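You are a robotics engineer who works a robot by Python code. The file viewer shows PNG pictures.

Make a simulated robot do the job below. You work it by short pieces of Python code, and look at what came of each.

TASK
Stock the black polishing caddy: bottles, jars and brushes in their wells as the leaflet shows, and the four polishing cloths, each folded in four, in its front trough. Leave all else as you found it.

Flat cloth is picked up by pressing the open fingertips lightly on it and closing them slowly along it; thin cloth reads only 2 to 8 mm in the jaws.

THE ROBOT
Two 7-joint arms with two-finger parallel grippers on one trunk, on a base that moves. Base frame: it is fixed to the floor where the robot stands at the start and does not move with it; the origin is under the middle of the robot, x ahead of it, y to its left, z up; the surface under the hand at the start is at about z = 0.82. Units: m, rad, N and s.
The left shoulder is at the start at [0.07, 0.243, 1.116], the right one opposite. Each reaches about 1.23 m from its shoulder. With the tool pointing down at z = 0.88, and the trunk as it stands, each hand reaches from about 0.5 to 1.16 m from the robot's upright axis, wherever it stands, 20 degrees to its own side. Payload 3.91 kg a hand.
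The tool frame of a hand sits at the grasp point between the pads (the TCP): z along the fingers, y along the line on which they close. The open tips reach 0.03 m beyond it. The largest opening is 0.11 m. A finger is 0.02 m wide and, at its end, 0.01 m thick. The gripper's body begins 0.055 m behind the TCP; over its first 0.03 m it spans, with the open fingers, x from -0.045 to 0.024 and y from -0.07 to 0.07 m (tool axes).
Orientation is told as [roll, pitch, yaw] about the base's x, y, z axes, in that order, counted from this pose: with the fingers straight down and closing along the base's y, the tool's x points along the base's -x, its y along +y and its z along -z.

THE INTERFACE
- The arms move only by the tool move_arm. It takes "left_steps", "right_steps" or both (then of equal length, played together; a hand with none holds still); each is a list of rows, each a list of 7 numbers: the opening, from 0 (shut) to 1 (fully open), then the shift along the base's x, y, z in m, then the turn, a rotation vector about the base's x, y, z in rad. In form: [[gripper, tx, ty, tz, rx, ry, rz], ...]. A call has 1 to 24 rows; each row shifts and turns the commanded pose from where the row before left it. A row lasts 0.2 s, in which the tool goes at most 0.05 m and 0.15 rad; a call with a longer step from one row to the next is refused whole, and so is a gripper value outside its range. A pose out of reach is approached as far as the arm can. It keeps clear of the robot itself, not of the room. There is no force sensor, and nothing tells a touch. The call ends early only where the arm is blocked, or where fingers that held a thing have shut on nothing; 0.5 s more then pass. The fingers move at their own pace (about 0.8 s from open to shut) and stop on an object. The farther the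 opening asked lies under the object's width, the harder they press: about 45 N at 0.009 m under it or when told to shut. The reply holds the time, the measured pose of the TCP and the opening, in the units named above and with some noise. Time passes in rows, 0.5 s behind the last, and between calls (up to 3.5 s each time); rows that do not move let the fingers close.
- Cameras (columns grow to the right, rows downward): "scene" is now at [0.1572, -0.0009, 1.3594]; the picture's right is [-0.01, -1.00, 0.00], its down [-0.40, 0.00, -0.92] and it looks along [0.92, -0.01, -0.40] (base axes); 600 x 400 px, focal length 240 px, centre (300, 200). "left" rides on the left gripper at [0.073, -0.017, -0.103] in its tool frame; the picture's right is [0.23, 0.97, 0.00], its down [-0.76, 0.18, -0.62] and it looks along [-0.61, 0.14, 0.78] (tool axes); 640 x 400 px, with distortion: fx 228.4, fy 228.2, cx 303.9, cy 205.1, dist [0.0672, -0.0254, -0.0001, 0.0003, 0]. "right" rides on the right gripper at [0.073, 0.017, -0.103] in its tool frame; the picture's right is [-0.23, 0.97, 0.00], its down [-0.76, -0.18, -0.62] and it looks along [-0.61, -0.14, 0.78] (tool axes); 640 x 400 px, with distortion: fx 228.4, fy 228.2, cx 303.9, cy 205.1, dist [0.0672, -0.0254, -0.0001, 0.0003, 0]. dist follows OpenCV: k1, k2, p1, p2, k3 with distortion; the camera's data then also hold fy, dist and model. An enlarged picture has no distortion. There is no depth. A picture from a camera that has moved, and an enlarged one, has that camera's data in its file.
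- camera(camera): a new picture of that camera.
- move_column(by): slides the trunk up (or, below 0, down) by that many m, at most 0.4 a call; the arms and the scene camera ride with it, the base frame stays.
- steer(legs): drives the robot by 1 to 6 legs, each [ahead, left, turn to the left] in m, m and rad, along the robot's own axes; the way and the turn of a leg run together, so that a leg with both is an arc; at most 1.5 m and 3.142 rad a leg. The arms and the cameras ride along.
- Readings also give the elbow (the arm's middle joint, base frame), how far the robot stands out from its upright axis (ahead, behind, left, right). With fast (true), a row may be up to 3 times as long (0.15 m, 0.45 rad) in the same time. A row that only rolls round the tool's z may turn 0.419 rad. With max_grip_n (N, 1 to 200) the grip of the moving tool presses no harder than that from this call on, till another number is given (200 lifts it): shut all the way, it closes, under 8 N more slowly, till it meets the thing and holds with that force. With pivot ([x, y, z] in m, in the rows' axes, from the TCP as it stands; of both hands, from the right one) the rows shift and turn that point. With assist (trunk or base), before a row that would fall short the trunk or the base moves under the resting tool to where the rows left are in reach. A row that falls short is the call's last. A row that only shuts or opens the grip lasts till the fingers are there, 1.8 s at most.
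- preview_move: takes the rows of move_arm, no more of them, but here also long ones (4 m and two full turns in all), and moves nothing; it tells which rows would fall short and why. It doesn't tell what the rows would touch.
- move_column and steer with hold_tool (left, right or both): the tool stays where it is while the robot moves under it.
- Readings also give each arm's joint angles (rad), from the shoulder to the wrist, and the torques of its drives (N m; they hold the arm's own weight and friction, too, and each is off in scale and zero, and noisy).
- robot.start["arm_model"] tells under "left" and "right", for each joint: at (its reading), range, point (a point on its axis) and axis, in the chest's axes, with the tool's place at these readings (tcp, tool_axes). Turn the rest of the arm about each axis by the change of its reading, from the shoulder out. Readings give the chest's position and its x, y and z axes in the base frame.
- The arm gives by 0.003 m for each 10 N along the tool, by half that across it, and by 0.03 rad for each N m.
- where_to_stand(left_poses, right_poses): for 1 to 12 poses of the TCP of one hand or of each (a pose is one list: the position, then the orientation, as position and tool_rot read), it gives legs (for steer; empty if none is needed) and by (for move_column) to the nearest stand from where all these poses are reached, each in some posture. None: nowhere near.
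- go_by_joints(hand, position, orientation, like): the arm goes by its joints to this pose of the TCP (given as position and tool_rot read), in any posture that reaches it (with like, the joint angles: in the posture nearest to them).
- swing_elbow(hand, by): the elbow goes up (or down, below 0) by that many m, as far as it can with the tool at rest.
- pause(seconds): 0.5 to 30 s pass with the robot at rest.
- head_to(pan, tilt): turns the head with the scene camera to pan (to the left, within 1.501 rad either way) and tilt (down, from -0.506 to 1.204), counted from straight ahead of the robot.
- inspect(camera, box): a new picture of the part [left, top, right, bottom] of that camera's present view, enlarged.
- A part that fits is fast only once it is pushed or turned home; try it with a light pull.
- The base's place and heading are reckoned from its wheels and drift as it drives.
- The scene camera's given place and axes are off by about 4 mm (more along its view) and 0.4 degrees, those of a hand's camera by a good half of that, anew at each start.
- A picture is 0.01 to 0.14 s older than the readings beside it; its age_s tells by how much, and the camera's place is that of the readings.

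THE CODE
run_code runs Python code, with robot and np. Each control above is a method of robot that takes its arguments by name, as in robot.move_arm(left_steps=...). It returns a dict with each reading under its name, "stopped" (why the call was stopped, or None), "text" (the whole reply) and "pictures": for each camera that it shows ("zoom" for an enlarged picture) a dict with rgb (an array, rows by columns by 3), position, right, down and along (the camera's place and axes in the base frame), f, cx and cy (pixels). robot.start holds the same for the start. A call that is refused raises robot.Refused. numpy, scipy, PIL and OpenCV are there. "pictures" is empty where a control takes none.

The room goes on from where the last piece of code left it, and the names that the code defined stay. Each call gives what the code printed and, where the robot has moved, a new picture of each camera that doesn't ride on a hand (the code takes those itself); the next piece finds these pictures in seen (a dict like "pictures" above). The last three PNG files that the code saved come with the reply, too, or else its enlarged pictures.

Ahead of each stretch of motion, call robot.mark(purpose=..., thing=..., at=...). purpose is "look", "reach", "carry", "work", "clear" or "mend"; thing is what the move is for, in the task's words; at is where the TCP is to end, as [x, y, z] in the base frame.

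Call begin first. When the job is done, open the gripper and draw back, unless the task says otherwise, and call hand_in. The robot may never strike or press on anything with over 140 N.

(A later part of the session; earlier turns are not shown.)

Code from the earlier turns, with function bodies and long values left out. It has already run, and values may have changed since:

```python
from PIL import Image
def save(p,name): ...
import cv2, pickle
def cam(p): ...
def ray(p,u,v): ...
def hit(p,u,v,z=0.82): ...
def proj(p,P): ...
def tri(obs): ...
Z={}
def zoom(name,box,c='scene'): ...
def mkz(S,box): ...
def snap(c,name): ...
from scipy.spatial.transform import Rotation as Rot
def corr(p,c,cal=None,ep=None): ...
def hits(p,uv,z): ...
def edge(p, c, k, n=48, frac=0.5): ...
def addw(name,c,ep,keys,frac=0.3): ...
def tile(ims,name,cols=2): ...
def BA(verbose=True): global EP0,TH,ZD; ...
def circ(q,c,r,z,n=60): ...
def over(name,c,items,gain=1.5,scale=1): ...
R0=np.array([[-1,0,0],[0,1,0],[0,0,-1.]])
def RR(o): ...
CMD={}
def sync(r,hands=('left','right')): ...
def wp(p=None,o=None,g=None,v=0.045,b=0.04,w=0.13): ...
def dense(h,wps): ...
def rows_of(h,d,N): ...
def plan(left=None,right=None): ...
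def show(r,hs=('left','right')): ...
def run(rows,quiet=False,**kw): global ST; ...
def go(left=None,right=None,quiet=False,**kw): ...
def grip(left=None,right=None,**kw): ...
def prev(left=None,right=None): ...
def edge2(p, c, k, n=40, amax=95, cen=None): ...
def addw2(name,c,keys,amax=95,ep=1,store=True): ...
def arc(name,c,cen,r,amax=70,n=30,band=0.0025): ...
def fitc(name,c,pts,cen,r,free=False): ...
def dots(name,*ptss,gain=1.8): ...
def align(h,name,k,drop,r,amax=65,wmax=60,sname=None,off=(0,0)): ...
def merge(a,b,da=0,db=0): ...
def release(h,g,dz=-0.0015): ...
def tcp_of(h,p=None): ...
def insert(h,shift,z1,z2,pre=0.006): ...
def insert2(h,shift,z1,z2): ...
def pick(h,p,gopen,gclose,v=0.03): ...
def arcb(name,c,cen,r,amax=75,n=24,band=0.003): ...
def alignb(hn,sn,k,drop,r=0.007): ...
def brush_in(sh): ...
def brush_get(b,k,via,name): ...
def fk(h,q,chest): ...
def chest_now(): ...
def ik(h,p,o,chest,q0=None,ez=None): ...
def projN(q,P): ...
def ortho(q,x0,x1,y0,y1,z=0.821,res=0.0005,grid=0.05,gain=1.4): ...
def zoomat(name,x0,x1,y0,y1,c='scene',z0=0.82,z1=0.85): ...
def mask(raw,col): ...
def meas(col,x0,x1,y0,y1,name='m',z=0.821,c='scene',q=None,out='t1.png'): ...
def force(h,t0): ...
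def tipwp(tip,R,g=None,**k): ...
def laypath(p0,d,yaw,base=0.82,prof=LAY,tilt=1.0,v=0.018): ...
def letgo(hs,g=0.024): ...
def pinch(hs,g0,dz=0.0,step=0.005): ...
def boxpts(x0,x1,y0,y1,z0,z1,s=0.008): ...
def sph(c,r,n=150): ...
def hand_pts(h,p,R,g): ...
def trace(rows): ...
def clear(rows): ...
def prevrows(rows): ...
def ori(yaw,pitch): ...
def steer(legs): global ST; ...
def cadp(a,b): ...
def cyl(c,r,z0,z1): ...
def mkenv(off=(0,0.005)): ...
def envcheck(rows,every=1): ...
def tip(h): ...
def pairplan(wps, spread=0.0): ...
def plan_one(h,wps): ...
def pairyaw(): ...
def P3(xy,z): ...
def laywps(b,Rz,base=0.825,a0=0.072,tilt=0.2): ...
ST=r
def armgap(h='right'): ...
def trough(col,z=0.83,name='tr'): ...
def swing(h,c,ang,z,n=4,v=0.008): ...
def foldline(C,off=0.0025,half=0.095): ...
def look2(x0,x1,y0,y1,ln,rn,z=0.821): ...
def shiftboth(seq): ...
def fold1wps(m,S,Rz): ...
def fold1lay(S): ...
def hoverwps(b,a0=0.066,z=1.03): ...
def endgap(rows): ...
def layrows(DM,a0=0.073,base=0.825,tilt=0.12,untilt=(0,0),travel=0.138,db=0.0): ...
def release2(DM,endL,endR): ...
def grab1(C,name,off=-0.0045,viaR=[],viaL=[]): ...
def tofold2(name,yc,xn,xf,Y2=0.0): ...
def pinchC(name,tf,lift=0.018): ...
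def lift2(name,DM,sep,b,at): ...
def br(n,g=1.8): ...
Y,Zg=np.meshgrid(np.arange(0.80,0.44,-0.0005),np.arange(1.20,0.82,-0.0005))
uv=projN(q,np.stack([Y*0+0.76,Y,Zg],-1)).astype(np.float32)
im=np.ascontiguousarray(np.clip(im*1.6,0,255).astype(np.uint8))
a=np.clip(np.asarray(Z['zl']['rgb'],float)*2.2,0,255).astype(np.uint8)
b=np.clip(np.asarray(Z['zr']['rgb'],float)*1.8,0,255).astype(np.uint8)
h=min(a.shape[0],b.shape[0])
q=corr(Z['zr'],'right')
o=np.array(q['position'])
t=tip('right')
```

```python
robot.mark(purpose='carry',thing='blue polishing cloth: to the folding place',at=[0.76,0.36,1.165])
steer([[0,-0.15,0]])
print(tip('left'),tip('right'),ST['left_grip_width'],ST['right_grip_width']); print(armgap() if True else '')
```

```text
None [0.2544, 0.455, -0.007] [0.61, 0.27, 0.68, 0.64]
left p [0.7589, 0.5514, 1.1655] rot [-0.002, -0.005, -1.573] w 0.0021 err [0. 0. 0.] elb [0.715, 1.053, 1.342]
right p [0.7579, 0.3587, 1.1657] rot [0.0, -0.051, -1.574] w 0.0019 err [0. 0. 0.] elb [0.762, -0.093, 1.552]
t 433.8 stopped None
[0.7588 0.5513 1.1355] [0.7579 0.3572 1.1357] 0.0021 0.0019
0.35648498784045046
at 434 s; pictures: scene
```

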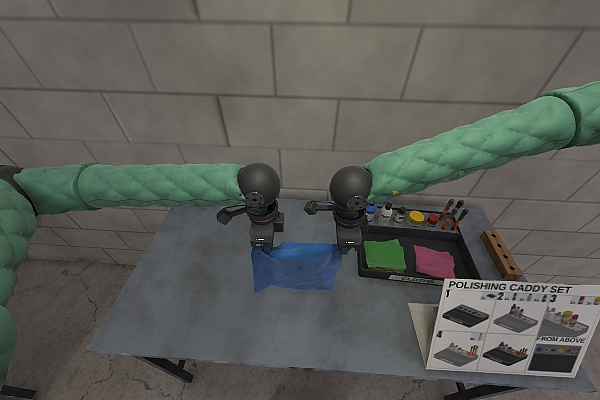

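```python
RL0,RR0=CMD['left']['R'],CMD['right']['R']
prof=[(0.775,1.075,0.1,0.028,0.03),(0.87,0.985,0.45,0.028,0.04),(0.955,0.915,0.8,0.024,0.03),(1.018,0.868,1,0.015,0.012),(1.024,0.836,1,0.01,0)]
yl=[0.568,0.582,0.587,0.587,0.587]; yr=[0.366,0.377,0.381,0.381,0.381]
L=[tipwp([x,y,z],Rot.from_rotvec([0,-0.2*k,0])*RL0,v=v,b=b) for (x,z,k,v,b),y in zip(prof,yl)]
Rr=[tipwp([x,y,z-0.003*k],Rot.from_rotvec([0,0.55*k,0])*RR0,v=v,b=b) for (x,z,k,v,b),y in zip(prof,yr)]
rows=plan(L,Rr); clear(rows); envcheck(rows); prevrows(rows)
for st in trace(rows):
    T={h:st[h][0]+0.03*(st[h][1].as_matrix()@R0[:,2]) for h in st}
    print(T['left'].round(3),T['right'].round(3),round(np.linalg.norm(T['left']-T['right']),3))
```

```text
n 22 hand gap [0.028 0.031 0.034 0.036 0.037 0.039 0.042 0.045 0.048 0.052 0.055 0.059 0.062 0.064 0.066 0.068 0.07  0.072 0.072 0.072 0.072 0.072] lowest 0.8268
walls min 0.101 at row 21 last 0.101
items min 0.116 at row 21 last 0.116
leaf min 0.237 at row 3 last 0.372
every row is in reach
[0.762 0.555 1.123] [0.762 0.359 1.123] 0.196
[0.769 0.561 1.099] [0.769 0.363 1.097] 0.199
[0.78  0.567 1.075] [0.781 0.366 1.073] 0.201
[0.796 0.571 1.055] [0.798 0.369 1.053] 0.202
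[0.816 0.574 1.037] [0.817 0.371 1.034] 0.203
[0.835 0.577 1.018] [0.836 0.373 1.016] 0.204
[0.854 0.58  1.   ] [0.855 0.375 0.998] 0.204
[0.873 0.582 0.983] [0.874 0.377 0.981] 0.205
[0.891 0.583 0.968] [0.891 0.378 0.966] 0.205
[0.908 0.584 0.953] [0.908 0.379 0.951] 0.205
[0.926 0.585 0.939] [0.926 0.38  0.937] 0.206
[0.944 0.586 0.924] [0.943 0.38  0.923] 0.206
[0.959 0.587 0.912] [0.959 0.381 0.91 ] 0.206
[0.971 0.587 0.903] [0.97  0.381 0.901] 0.206
[0.982 0.587 0.895] [0.981 0.381 0.893] 0.206
[0.994 0.587 0.886] [0.992 0.381 0.884] 0.206
[1.005 0.587 0.878] [1.004 0.381 0.876] 0.206
[1.015 0.587 0.868] [1.014 0.381 0.867] 0.206
[1.02  0.587 0.859] [1.019 0.381 0.857] 0.206
[1.021 0.587 0.85 ] [1.021 0.381 0.847] 0.206
[1.023 0.587 0.841] [1.023 0.381 0.838] 0.206
[1.024 0.587 0.836] [1.024 0.381 0.833] 0.206
at 436 s; pictures: scene
```

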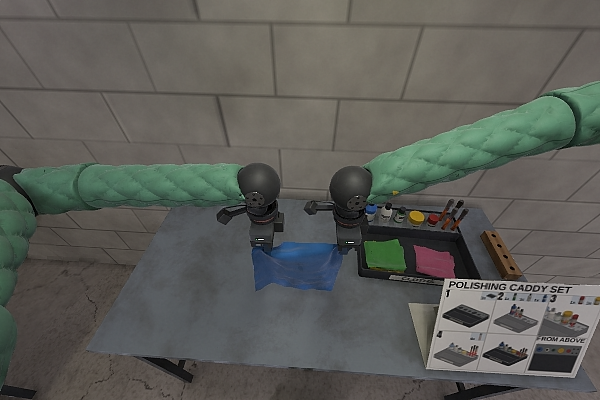

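```python
robot.mark(purpose='work',thing='blue polishing cloth: lay it flat',at=[1.04,0.381,0.86])
run(rows)
snap('left','l0'); snap('right','r0'); tile([br('l0',1.6),br('r0',1.6)],'t2.png')
look2(0.72,1.12,0.32,0.68,'l0','r0')
```

```text
left p [1.018, 0.5886, 0.8648] rot [0.197, -0.009, -1.574] w 0.0021 err [-0.1  1.5 -0.6] elb [0.722, 0.988, 1.2361]
right p [1.0401, 0.3831, 0.859] rot [-0.548, -0.049, -1.546] w 0.0019 err [0.4 0.6 0.5] elb [0.828, 0.099, 1.305]
t 441.3 stopped None
at 441 s; pictures: scene, t2.png, m.png, t1.png
```

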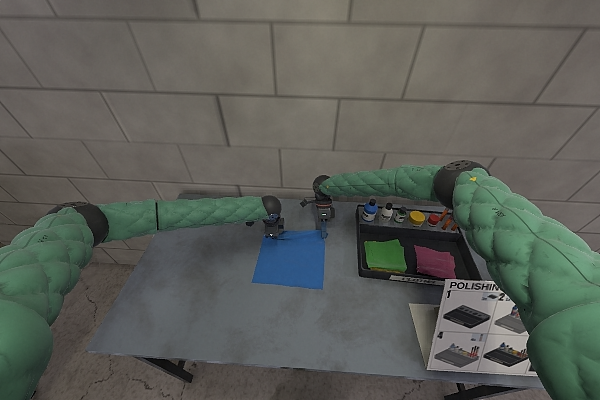

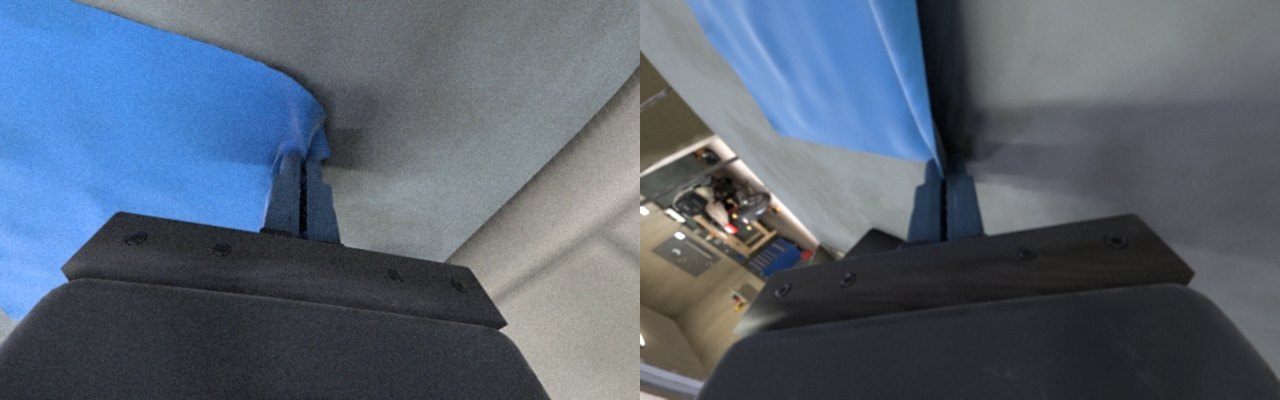

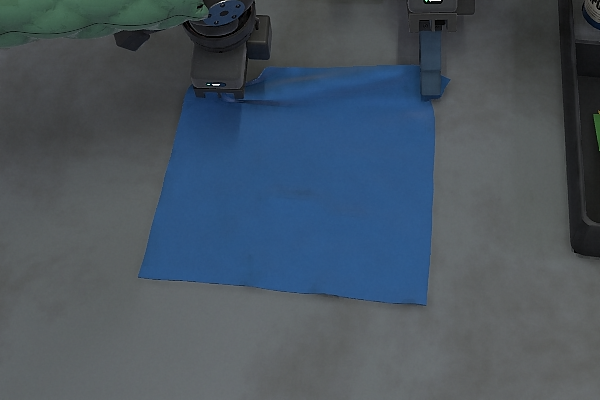

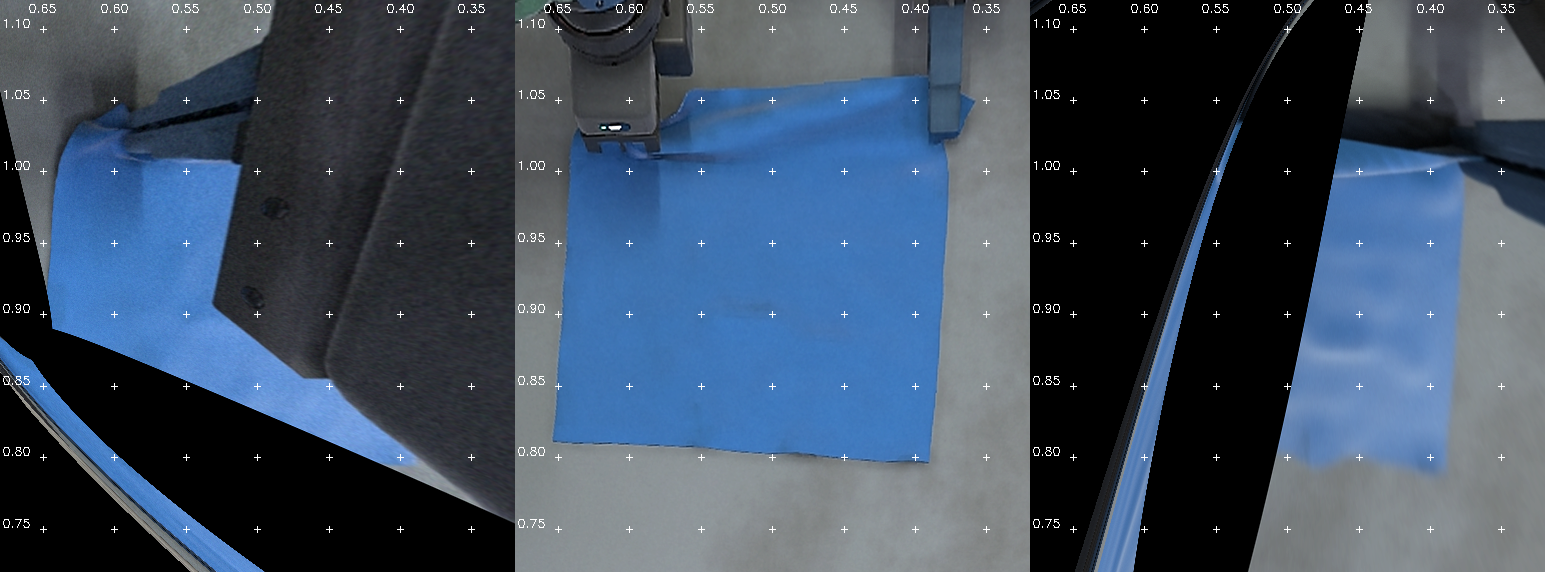

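```python
zoom('zl',[230,50,390,200],'left'); Image.fromarray(br('zl',2.0).astype(np.uint8)).save('zl.png')
zoomat('z0',0.99,1.08,0.53,0.67); Image.fromarray(br('z0',1.8).astype(np.uint8)).save('z0.png')
```

```text
at 441 s; pictures: zl.png, z0.png
```

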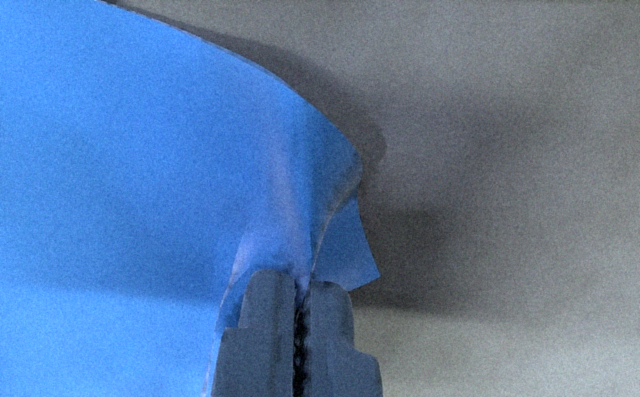

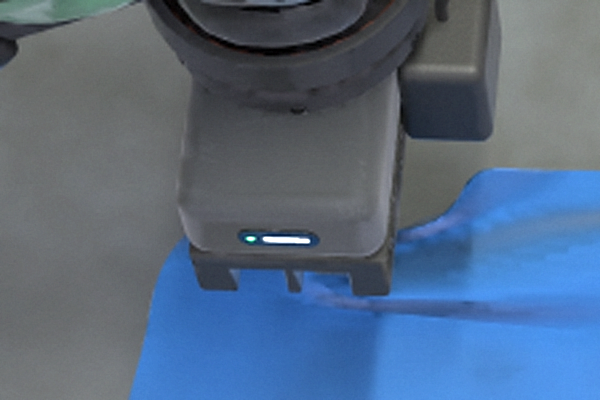

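```python
robot.mark(purpose='clear',thing='blue polishing cloth',at=[1.055,0.381,0.90])
letgo(('left','right'))
robot.mark(purpose='reach',thing='blue polishing cloth: both ends of the first fold line',at=[0.932,0.42,0.91])
pl,pr=CMD['left']['p'],CMD['right']['p']; YA=-np.pi/2-0.055
L=[wp(pl+[0.0,0.003,0.045],v=0.015,b=0.02),wp([0.975,0.60,0.935],[0,0,YA],0.04,v=0.03,b=0.03),wp([0.942,0.607,0.91],None,0.045,v=0.025)]
Rr=[wp(pr+[0.022,0,0.04],v=0.015,b=0.02),wp([1.0,0.40,0.94],[-0.15,0,YA],0.04,v=0.03,b=0.03),wp([0.932,0.42,0.91],[0,0,YA],0.045,v=0.025)]
rows=plan(L,Rr); g=clear(rows); envcheck(rows); prevrows(rows); assert g>0.018
run(rows)
snap('left','l0'); snap('right','r0'); tile([br('l0',1.6),br('r0',1.6)],'t2.png')
look2(0.75,1.12,0.32,0.70,'l0','r0')
```

```text
n 10 hand gap [0.074 0.078 0.082 0.076 0.061 0.048 0.038 0.032 0.028 0.027] lowest 0.8311
walls min 0.104 at row 0 last 0.157
items min 0.116 at row 1 last 0.204
leaf min 0.32 at row 9 last 0.32
every row is in reach
left p [0.9421, 0.6081, 0.9098] rot [0.003, 0.0, -1.627] w 0.045 err [ 0.1  1.1 -0.2] elb [0.705, 1.027, 1.261]
right p [0.9319, 0.4205, 0.9109] rot [0.002, 0.003, -1.627] w 0.0439 err [-0.1  0.5  0.9] elb [0.825, 0.022, 1.399]
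t 444.6 stopped None
at 445 s; pictures: scene, t2.png, m.png, t1.png
```

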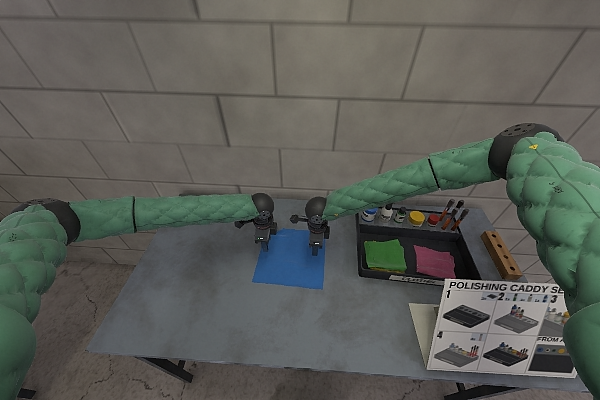

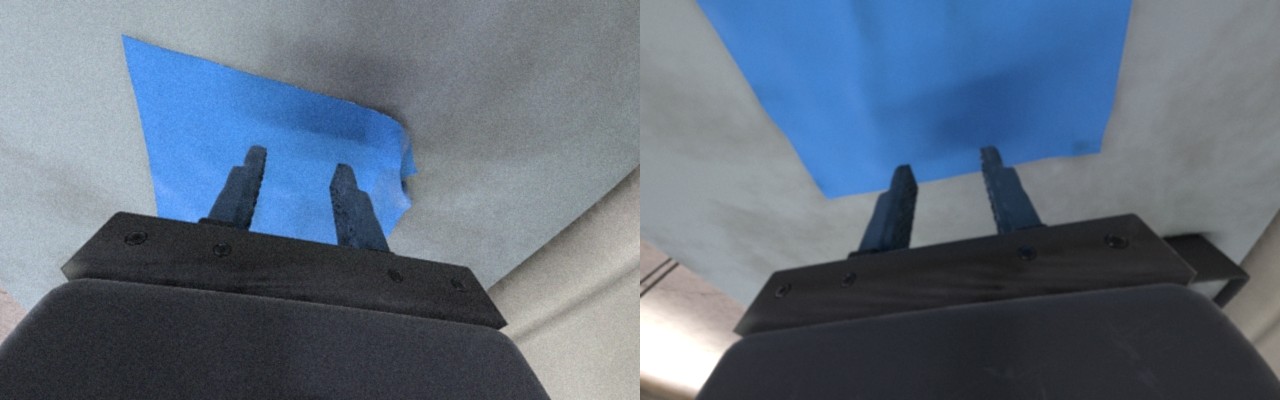

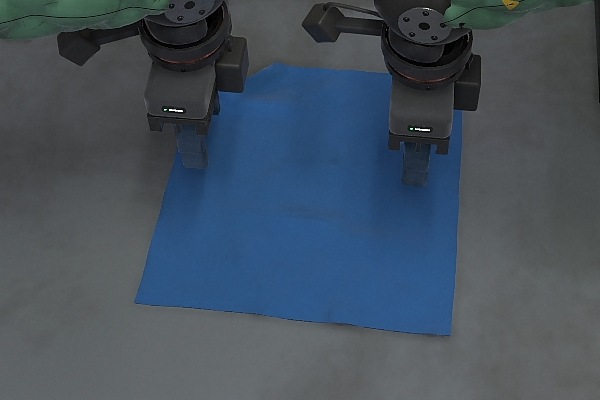

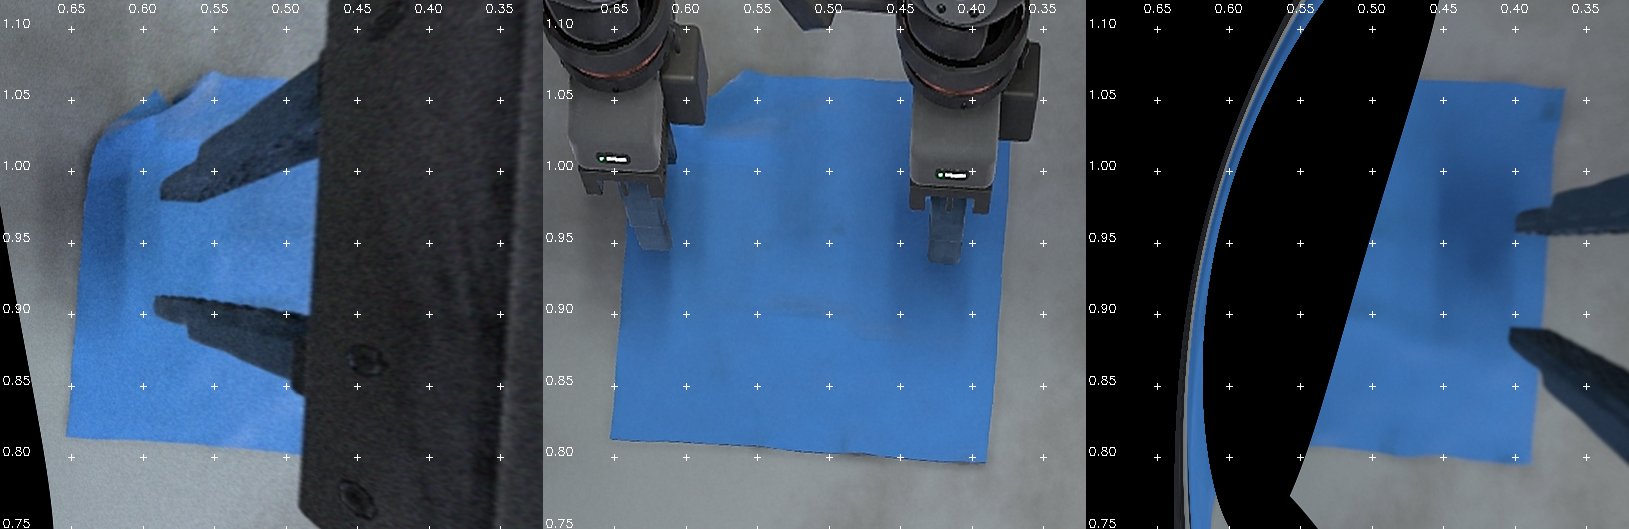

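```python
C=np.array([[0.796,0.390],[1.058,0.365],[1.075,0.629],[0.812,0.653]])
pL,pR,YA=foldline(C,-0.001,half=0.093); print(pL,pR,YA)
rows=plan([wp(P3(pL,0.862),[0,0,YA],0.045,v=0.02)],[wp(P3(pR,0.862),[0,0,YA],0.045,v=0.02)]); assert clear(rows)>0.022
robot.mark(purpose='reach',thing='blue polishing cloth',at=[float(pR[0]),float(pR[1]),0.848])
run(rows)
for h in ('left','right'): CMD[h]['p']=CMD[h]['p']+0.8*(np.array(ST[h+'_position'])-CMD[h]['p'])
go([wp(P3(pL,0.8475),v=0.005)],[wp(P3(pR,0.8475),v=0.005)])
robot.mark(purpose='work',thing='blue polishing cloth: first fold',at=[float(pR[0]),float(pR[1]),0.848])
pinch(('left','right'),0.045,step=0.006)
snap('left','l0'); snap('right','r0'); tile([br('l0',1.6),br('r0',1.6)],'t2.png')
look2(0.75,1.12,0.32,0.70,'l0','r0')
```

```text
[0.9429 0.6019] [0.9256 0.4167] -1.6638600555193146
n 4 hand gap [0.027 0.026 0.026 0.026] lowest 0.832
left p [0.9431, 0.6037, 0.8619] rot [0.0, -0.003, -1.658] w 0.045 err [ 0.2  1.8 -0.1] elb [0.705, 1.012, 1.239]
right p [0.9255, 0.417, 0.8623] rot [0.003, 0.0, -1.663] w 0.0439 err [-0.1  0.3  0.3] elb [0.824, 0.032, 1.369]
t 445.8 stopped None
left p [0.9425, 0.602, 0.8514] rot [0.0, -0.003, -1.665] w 0.045 err [-0.4  0.1  3.9] elb [0.706, 1.007, 1.233]
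right p [0.9257, 0.4172, 0.8515] rot [0.002, 0.0, -1.665] w 0.0439 err [0.1 0.5 4. ] elb [0.824, 0.036, 1.36]
t 447.1 stopped None
left p [0.9434, 0.6014, 0.8514] rot [0.0, 0.002, -1.667] w 0.0059 err [ 0.5 -0.5  4. ] elb [0.707, 1.006, 1.232]
right p [0.9257, 0.4174, 0.8516] rot [-0.002, 0.002, -1.667] w 0.0087 err [0.1 0.7 4.2] elb [0.824, 0.036, 1.3591]
t 453.4 stopped None
at 453 s; pictures: scene, t2.png, m.png, t1.png
```

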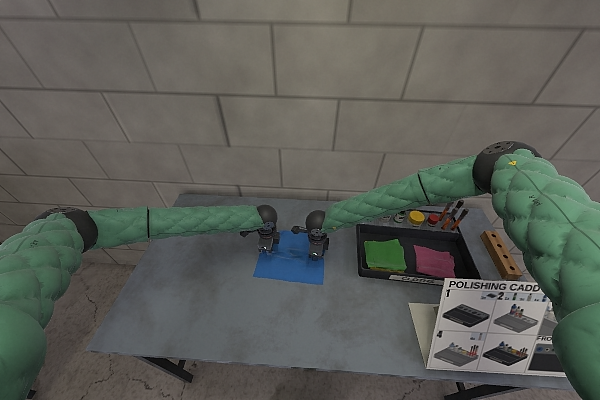

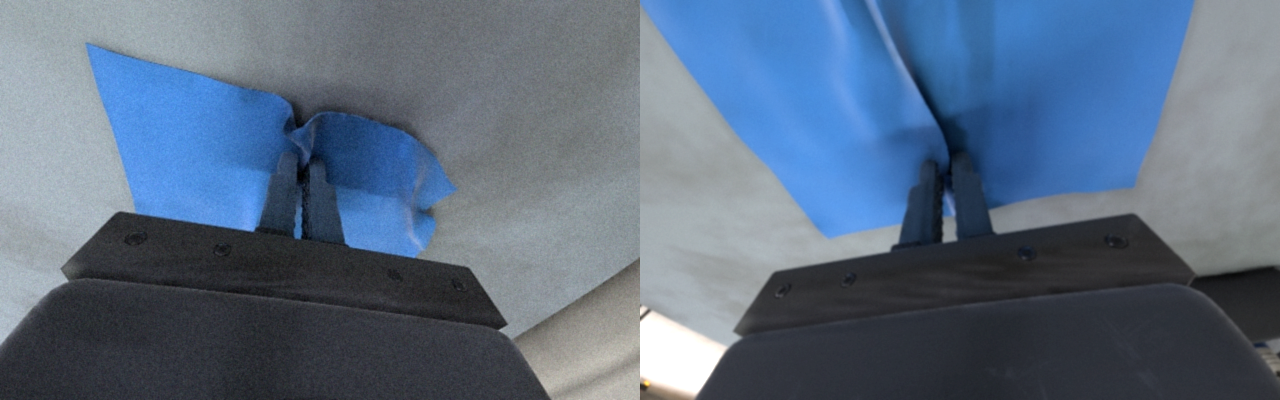

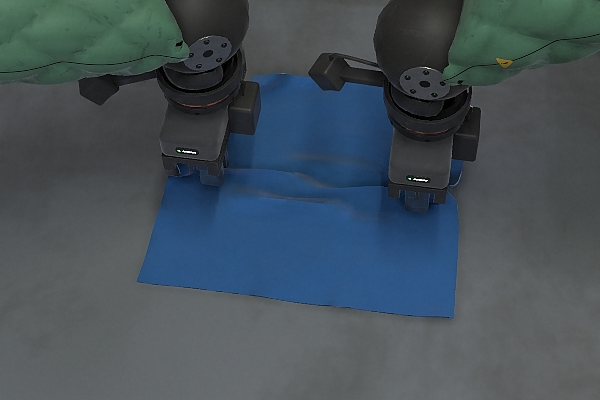

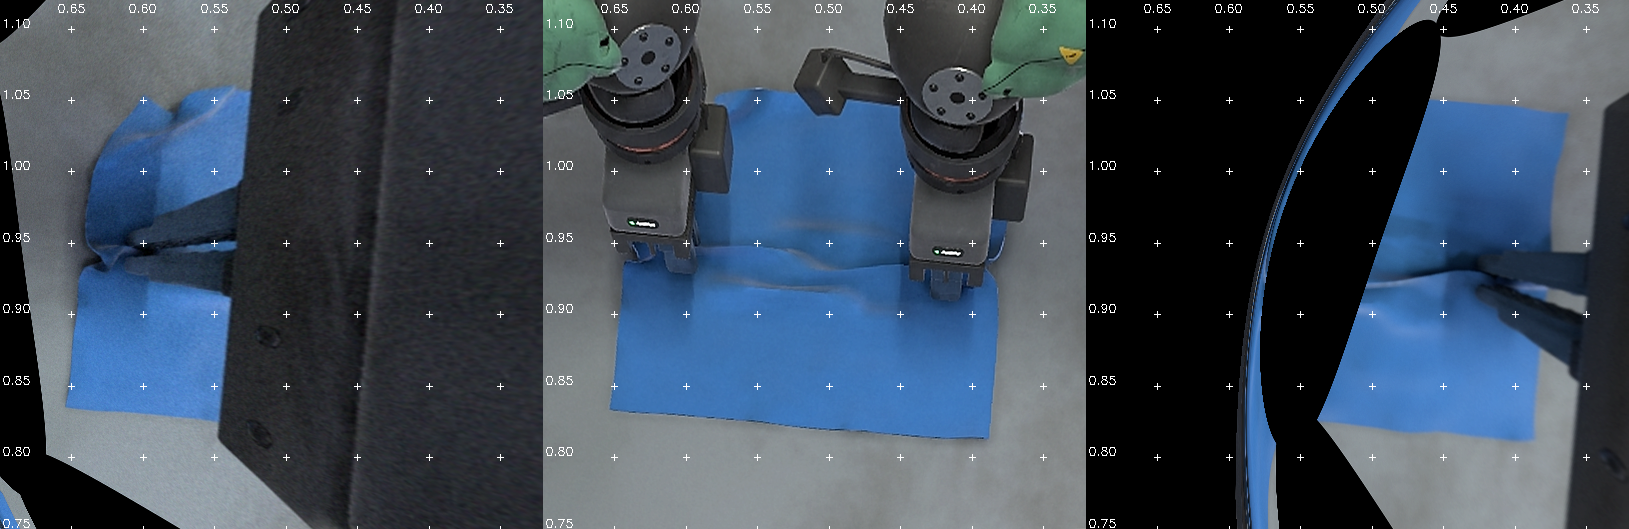

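```python
yc=0.48; S=np.array([0.665,yc])
for h in ('left','right'): CMD[h]['p'][:2]=CMD[h]['p'][:2]+0.7*(np.array(ST[h+'_position'])-CMD[h]['p'])[:2]
m=(tip('left')+tip('right'))/2; Rz=RR([0,0,np.pi/2-pairyaw()])
w=[(m+[0,0,0.075],Rot.identity(),0.02,0.03),(m+[-0.01,0,0.15],Rot.identity(),0.025,0.04),(P3(S+[-0.005,0],0.966),Rz,0.03,0.02)]
rows=pairplan(w); g=clear(rows); envcheck(rows); prevrows(rows); assert g>0.018
robot.mark(purpose='work',thing='blue polishing cloth: first fold',at=[0.66,yc-0.093,0.996])
run(rows)
snap('left','l0'); snap('right','r0'); tile([br('l0',1.6),br('r0',1.6)],'t2.png')
zoomat('z0',0.62,0.72,yc-0.16,yc+0.16,z0=0.82,z1=1.0);
```

```text
n 17 hand gap [0.025 0.025 0.025 0.025 0.025 0.025 0.025 0.025 0.025 0.025 0.025 0.025 0.025 0.025 0.025 0.025 0.025] lowest 0.8269
walls min 0.126 at row 0 last 0.236
items min 0.202 at row 0 last 0.409
leaf min 0.233 at row 16 last 0.233
every row is in reach
left p [0.6593, 0.5725, 0.9967] rot [0.0, 0.002, -1.567] w 0.0019 err [-0.7 -0.1  0.7] elb [0.655, 1.069, 1.247]
right p [0.6604, 0.3869, 0.9965] rot [-0.005, -0.003, -1.571] w 0.008 err [ 0.4 -0.5  0.5] elb [0.805, -0.031, 1.42]
t 457.3 stopped None
at 459 s; pictures: scene, r0.png, t2.png, z0.png
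```

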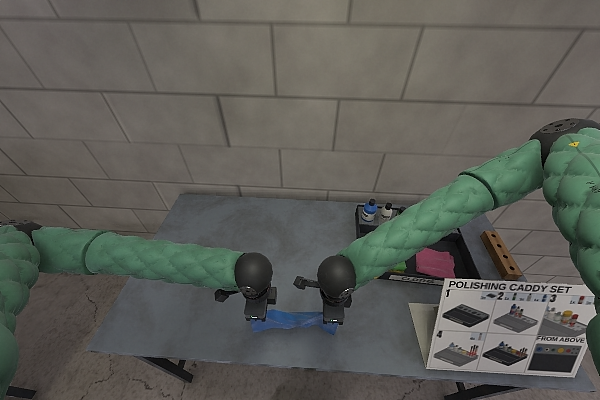

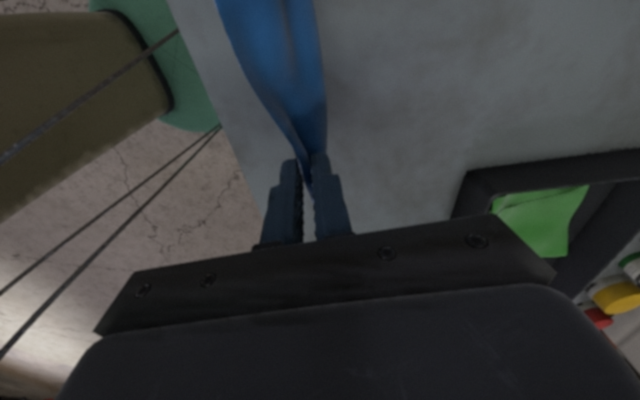

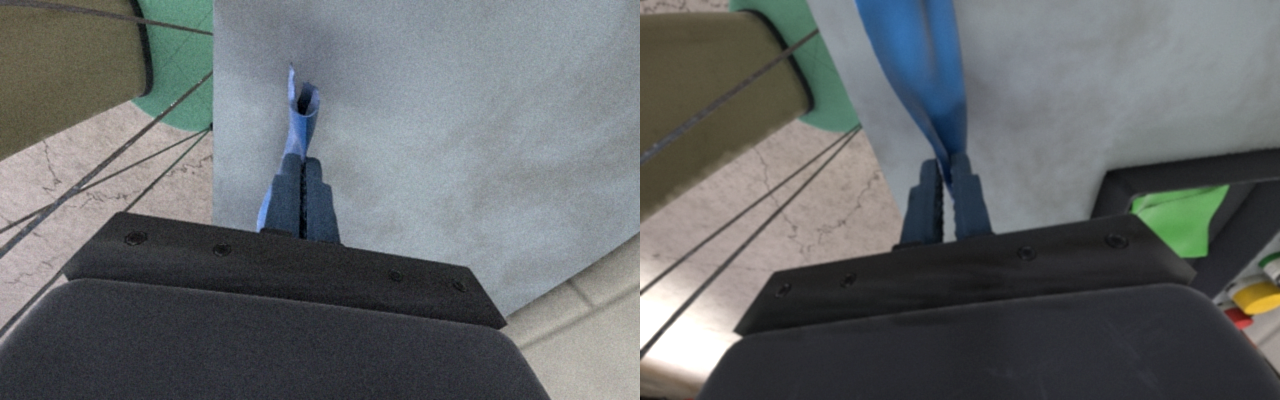

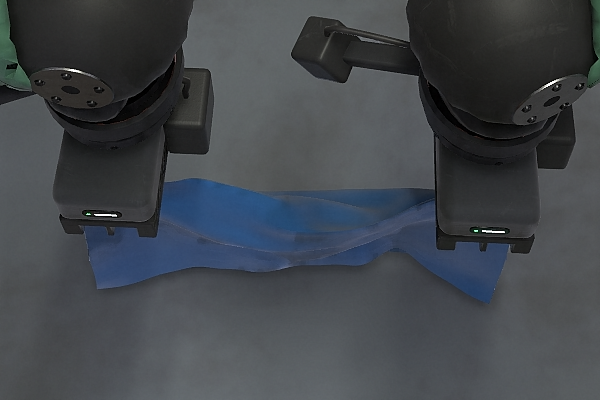

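```python
zoom('zl',[255,45,355,165],'left'); Image.fromarray(br('zl',2.0).astype(np.uint8)).save('zl.png')
zoom('zr',[220,60,380,240],'right'); Image.fromarray(br('zr',2.0).astype(np.uint8)).save('zr.png')
q=corr(Z['zl'],'left')
```

```text
at 459 s; pictures: zl.png, zr.png
```

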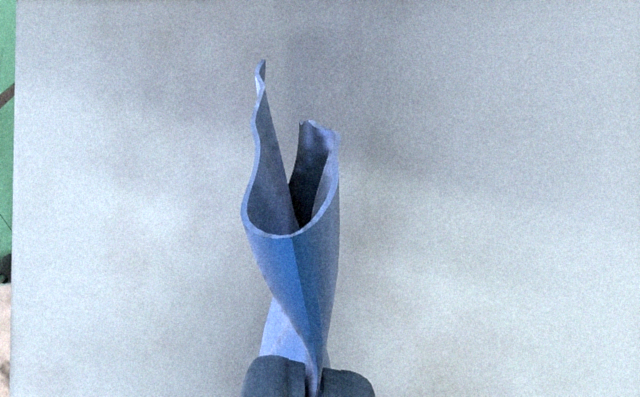

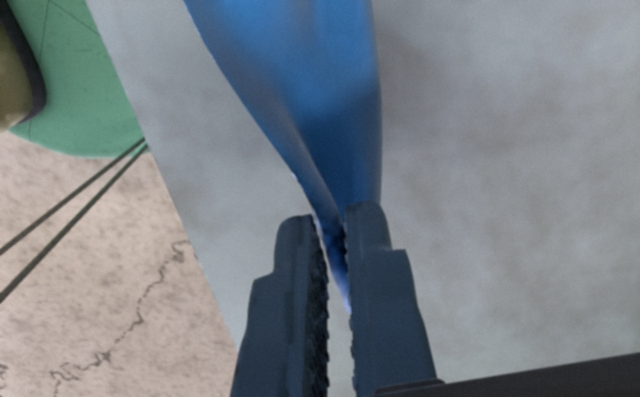

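```python
rows=pairplan(fold1lay(S)); g=clear(rows); envcheck(rows); prevrows(rows); assert g>0.018
robot.mark(purpose='work',thing='blue polishing cloth: first fold',at=[0.815,yc-0.093,0.858])
run(rows)
snap('left','l0'); snap('right','r0'); tile([br('l0',1.6),br('r0',1.6)],'t2.png')
look2(0.60,0.90,yc-0.18,yc+0.18,'l0','r0')
```

```text
n 12 hand gap [0.025 0.025 0.025 0.025 0.025 0.025 0.025 0.025 0.025 0.025 0.025 0.025] lowest 0.8262
walls min 0.088 at row 11 last 0.088
items min 0.222 at row 11 last 0.222
leaf min 0.232 at row 4 last 0.266
every row is in reach
left p [0.8149, 0.5735, 0.8578] rot [-0.449, -0.002, -1.567] w 0.0019 err [-0.1  0.9 -0.2] elb [0.697, 1.002, 1.213]
right p [0.8158, 0.3872, 0.8586] rot [-0.445, 0.003, -1.567] w 0.008 err [ 0.8 -0.2  0.6] elb [0.799, -0.009, 1.331]
t 462.1 stopped None
at 462 s; pictures: scene, t2.png, m.png, t1.png
```

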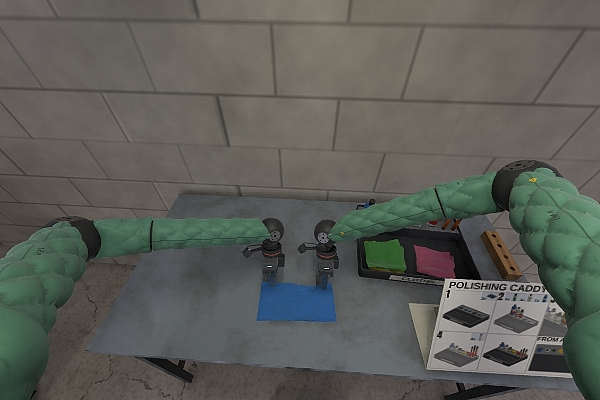

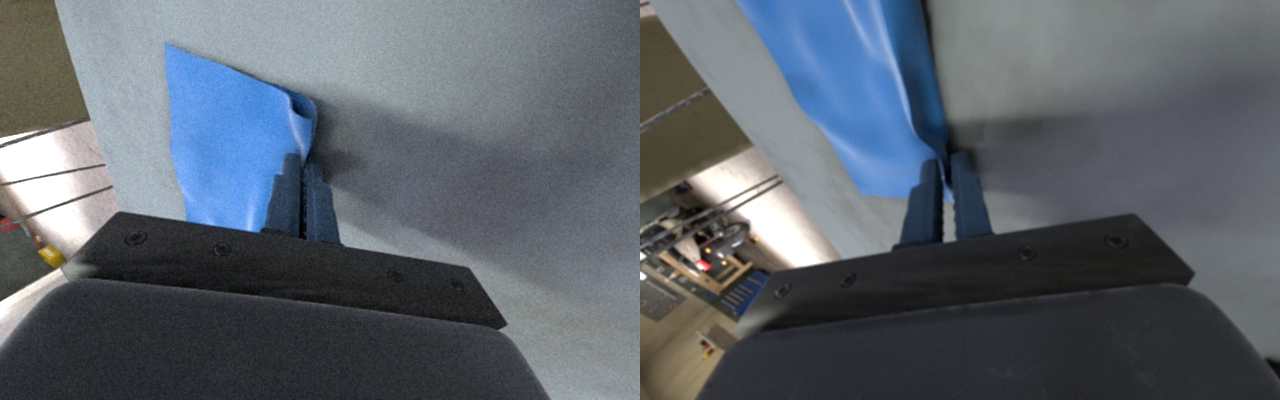

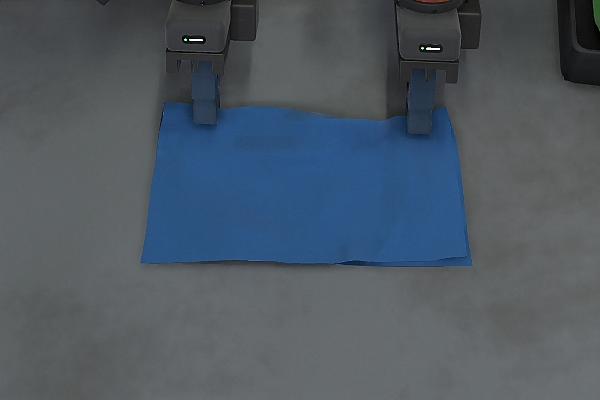

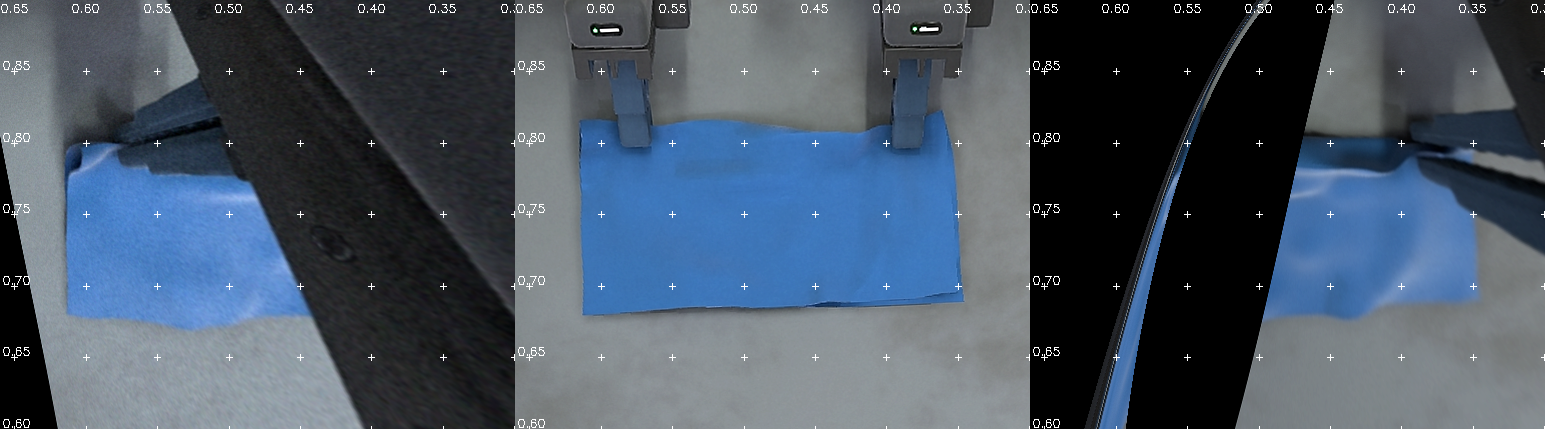

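```python
yc=0.481
RN,RF=tofold2('blue polishing cloth',yc,0.695,0.795)
snap('left','l0'); snap('right','r0'); tile([br('l0',1.6),br('r0',1.6)],'t2.png')
look2(0.62,0.88,yc-0.17,yc+0.17,'l0','r0')
```

```text
n 18 hand gap [0.025 0.025 0.029 0.037 0.046 0.057 0.068 0.08  0.09  0.1   0.106 0.108 0.101 0.083 0.048 0.032 0.028 0.025] lowest 0.8338
walls min 0.093 at row 0 last 0.163
items min 0.216 at row 2 last 0.312
leaf min 0.232 at row 13 last 0.306
every row is in reach
left p [0.686, 0.482, 0.8903] rot [0.004, -0.302, -0.002] w 0.0559 err [-0.1  1.  -0.4] elb [0.584, 0.98, 1.081]
right p [0.804, 0.4811, 0.8789] rot [0.003, 0.283, -0.004] w 0.05 err [0.7 0.1 0.1] elb [0.824, 0.057, 1.334]
t 467.3 stopped None
at 467 s; pictures: scene, t2.png, m.png, t1.png
```

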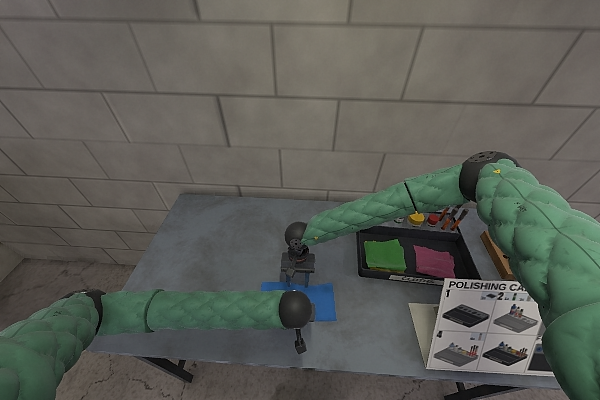

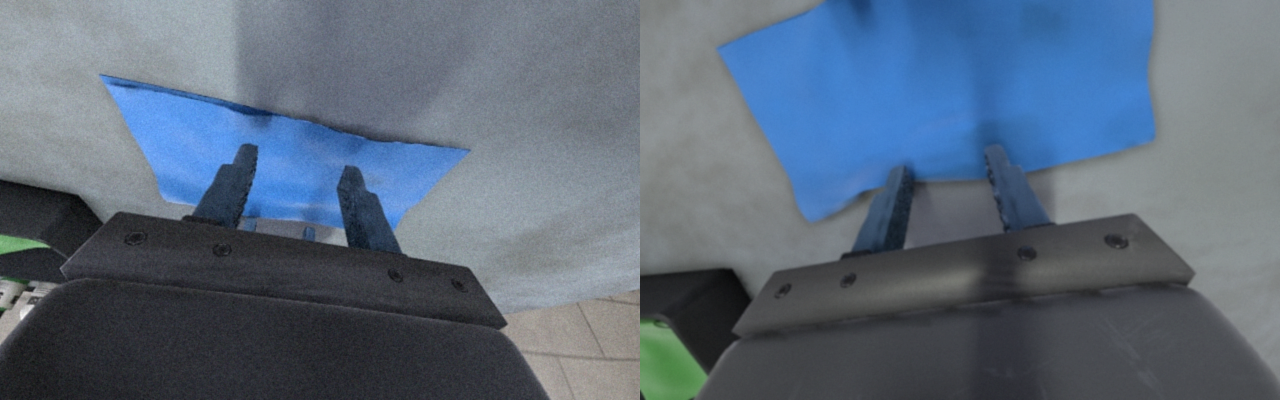

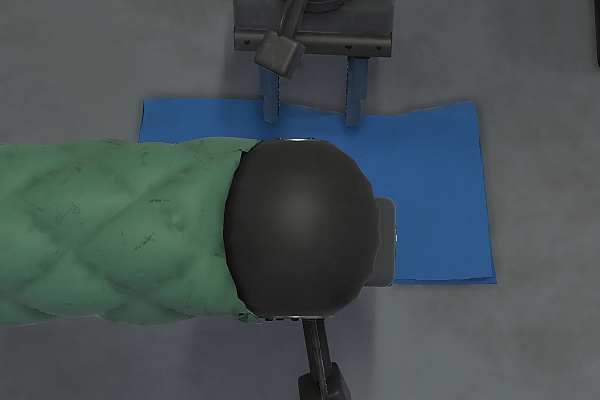

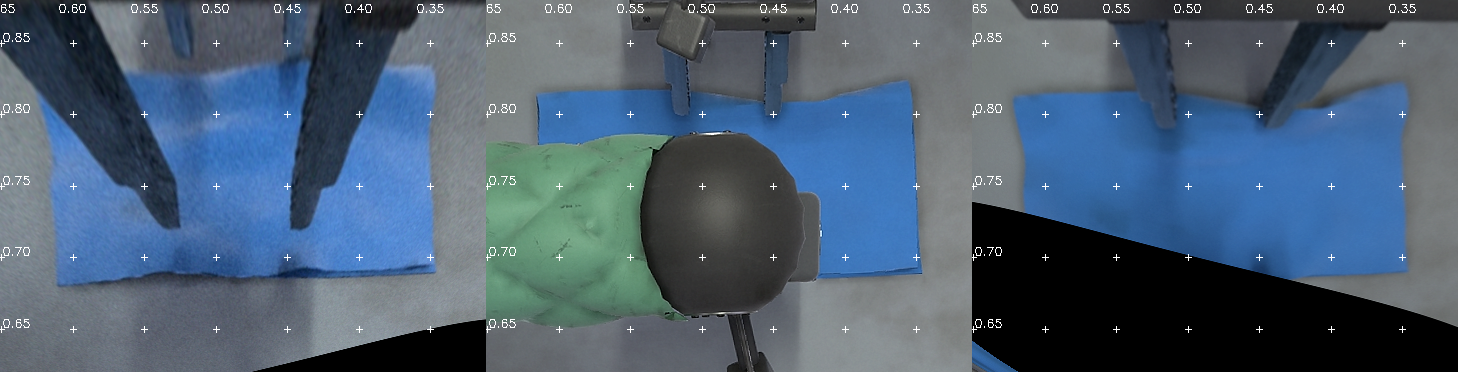

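```python
zoom('zl',[90,50,300,170],'left'); zoom('zl2',[270,90,480,210],'left')
Image.fromarray(np.vstack([br('zl',1.7),br('zl2',1.7)]).astype(np.uint8)).save('t2.png')
zoom('zl3',[90,30,490,280],'left')
im=ortho(corr(Z['zl3'],'left'),0.66,0.76,0.33,0.63,res=0.00025,grid=0.02,gain=1.6)[0]; Image.fromarray(im).save('t1.png')
```

```text
at 467 s; pictures: t2.png, zl3.png, t1.png
```

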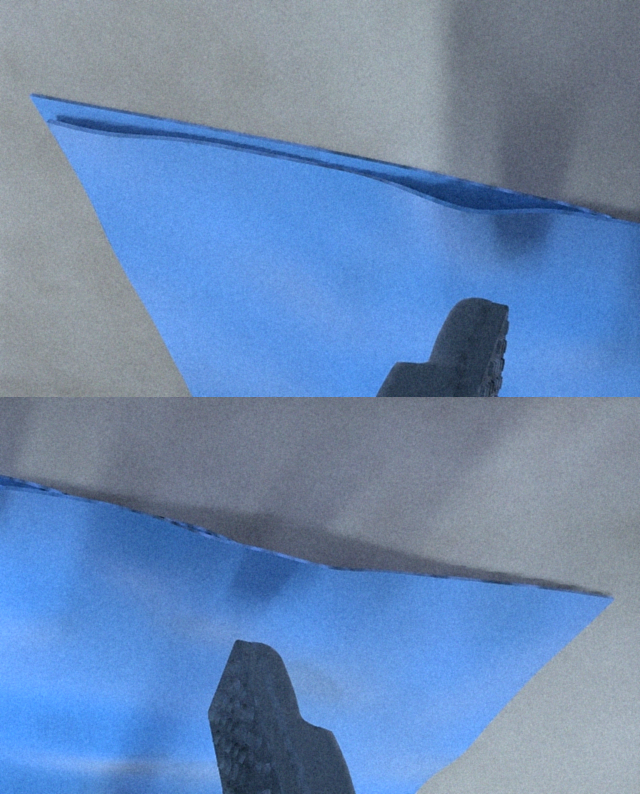

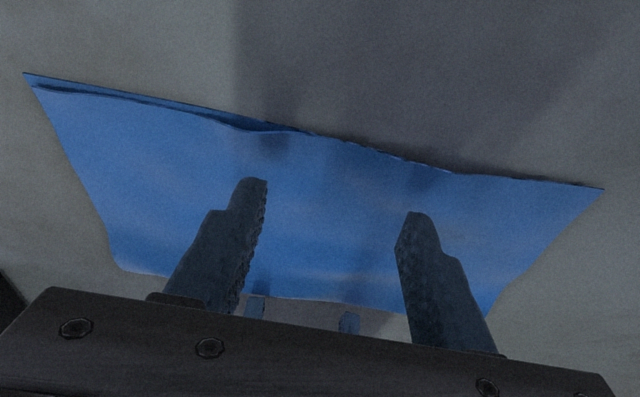

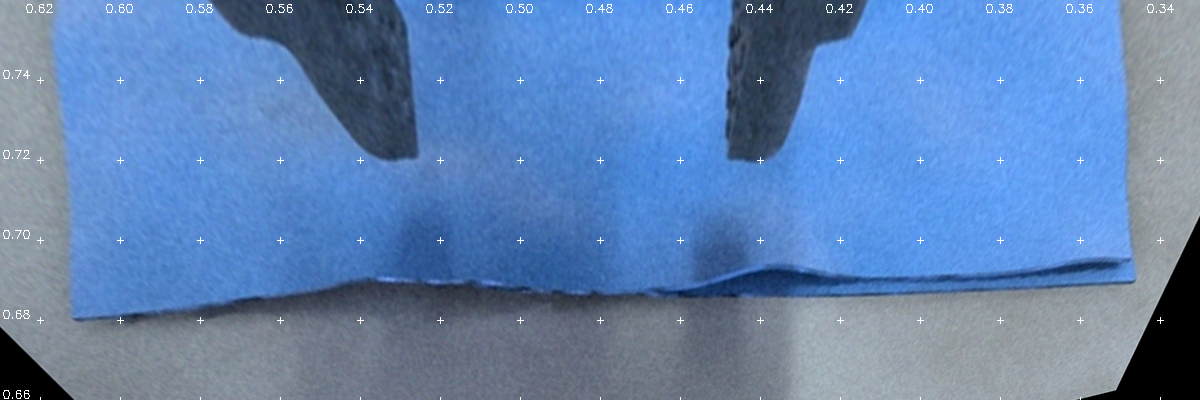

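```python
yc=0.480
pinchC('blue polishing cloth',np.array([0.788,yc,0.8212]))
snap('left','l0'); snap('right','r0'); tile([br('l0',1.6),br('r0',1.6)],'t2.png')
zoom('zl3',[110,40,470,265],'left'); Image.fromarray(br('zl3',1.7).astype(np.uint8)).save('zl3.png')
im=ortho(corr(Z['zl3'],'left'),0.66,0.78,0.33,0.63,res=0.00025,grid=0.02,gain=1.6)[0]; Image.fromarray(im).save('t1.png')
```

```text
right p [0.7973, 0.4804, 0.8535] rot [0.0, 0.283, -0.005] w 0.05 err [1.  0.4 3.5] elb [0.821, 0.062, 1.317]
t 468.9 stopped None
right p [0.7972, 0.4805, 0.8535] rot [0.005, 0.286, -0.002] w 0.0051 err [0.9 0.5 3.5] elb [0.822, 0.063, 1.319]
t 475.4 stopped None
right p [0.7987, 0.4798, 0.8678] rot [0.004, 0.279, -0.002] w 0.0027 err [-0.6 -0.2 -0.2] elb [0.824, 0.059, 1.329]
t 476.7 stopped None
at 477 s; pictures: scene, t2.png, zl3.png, t1.png
```

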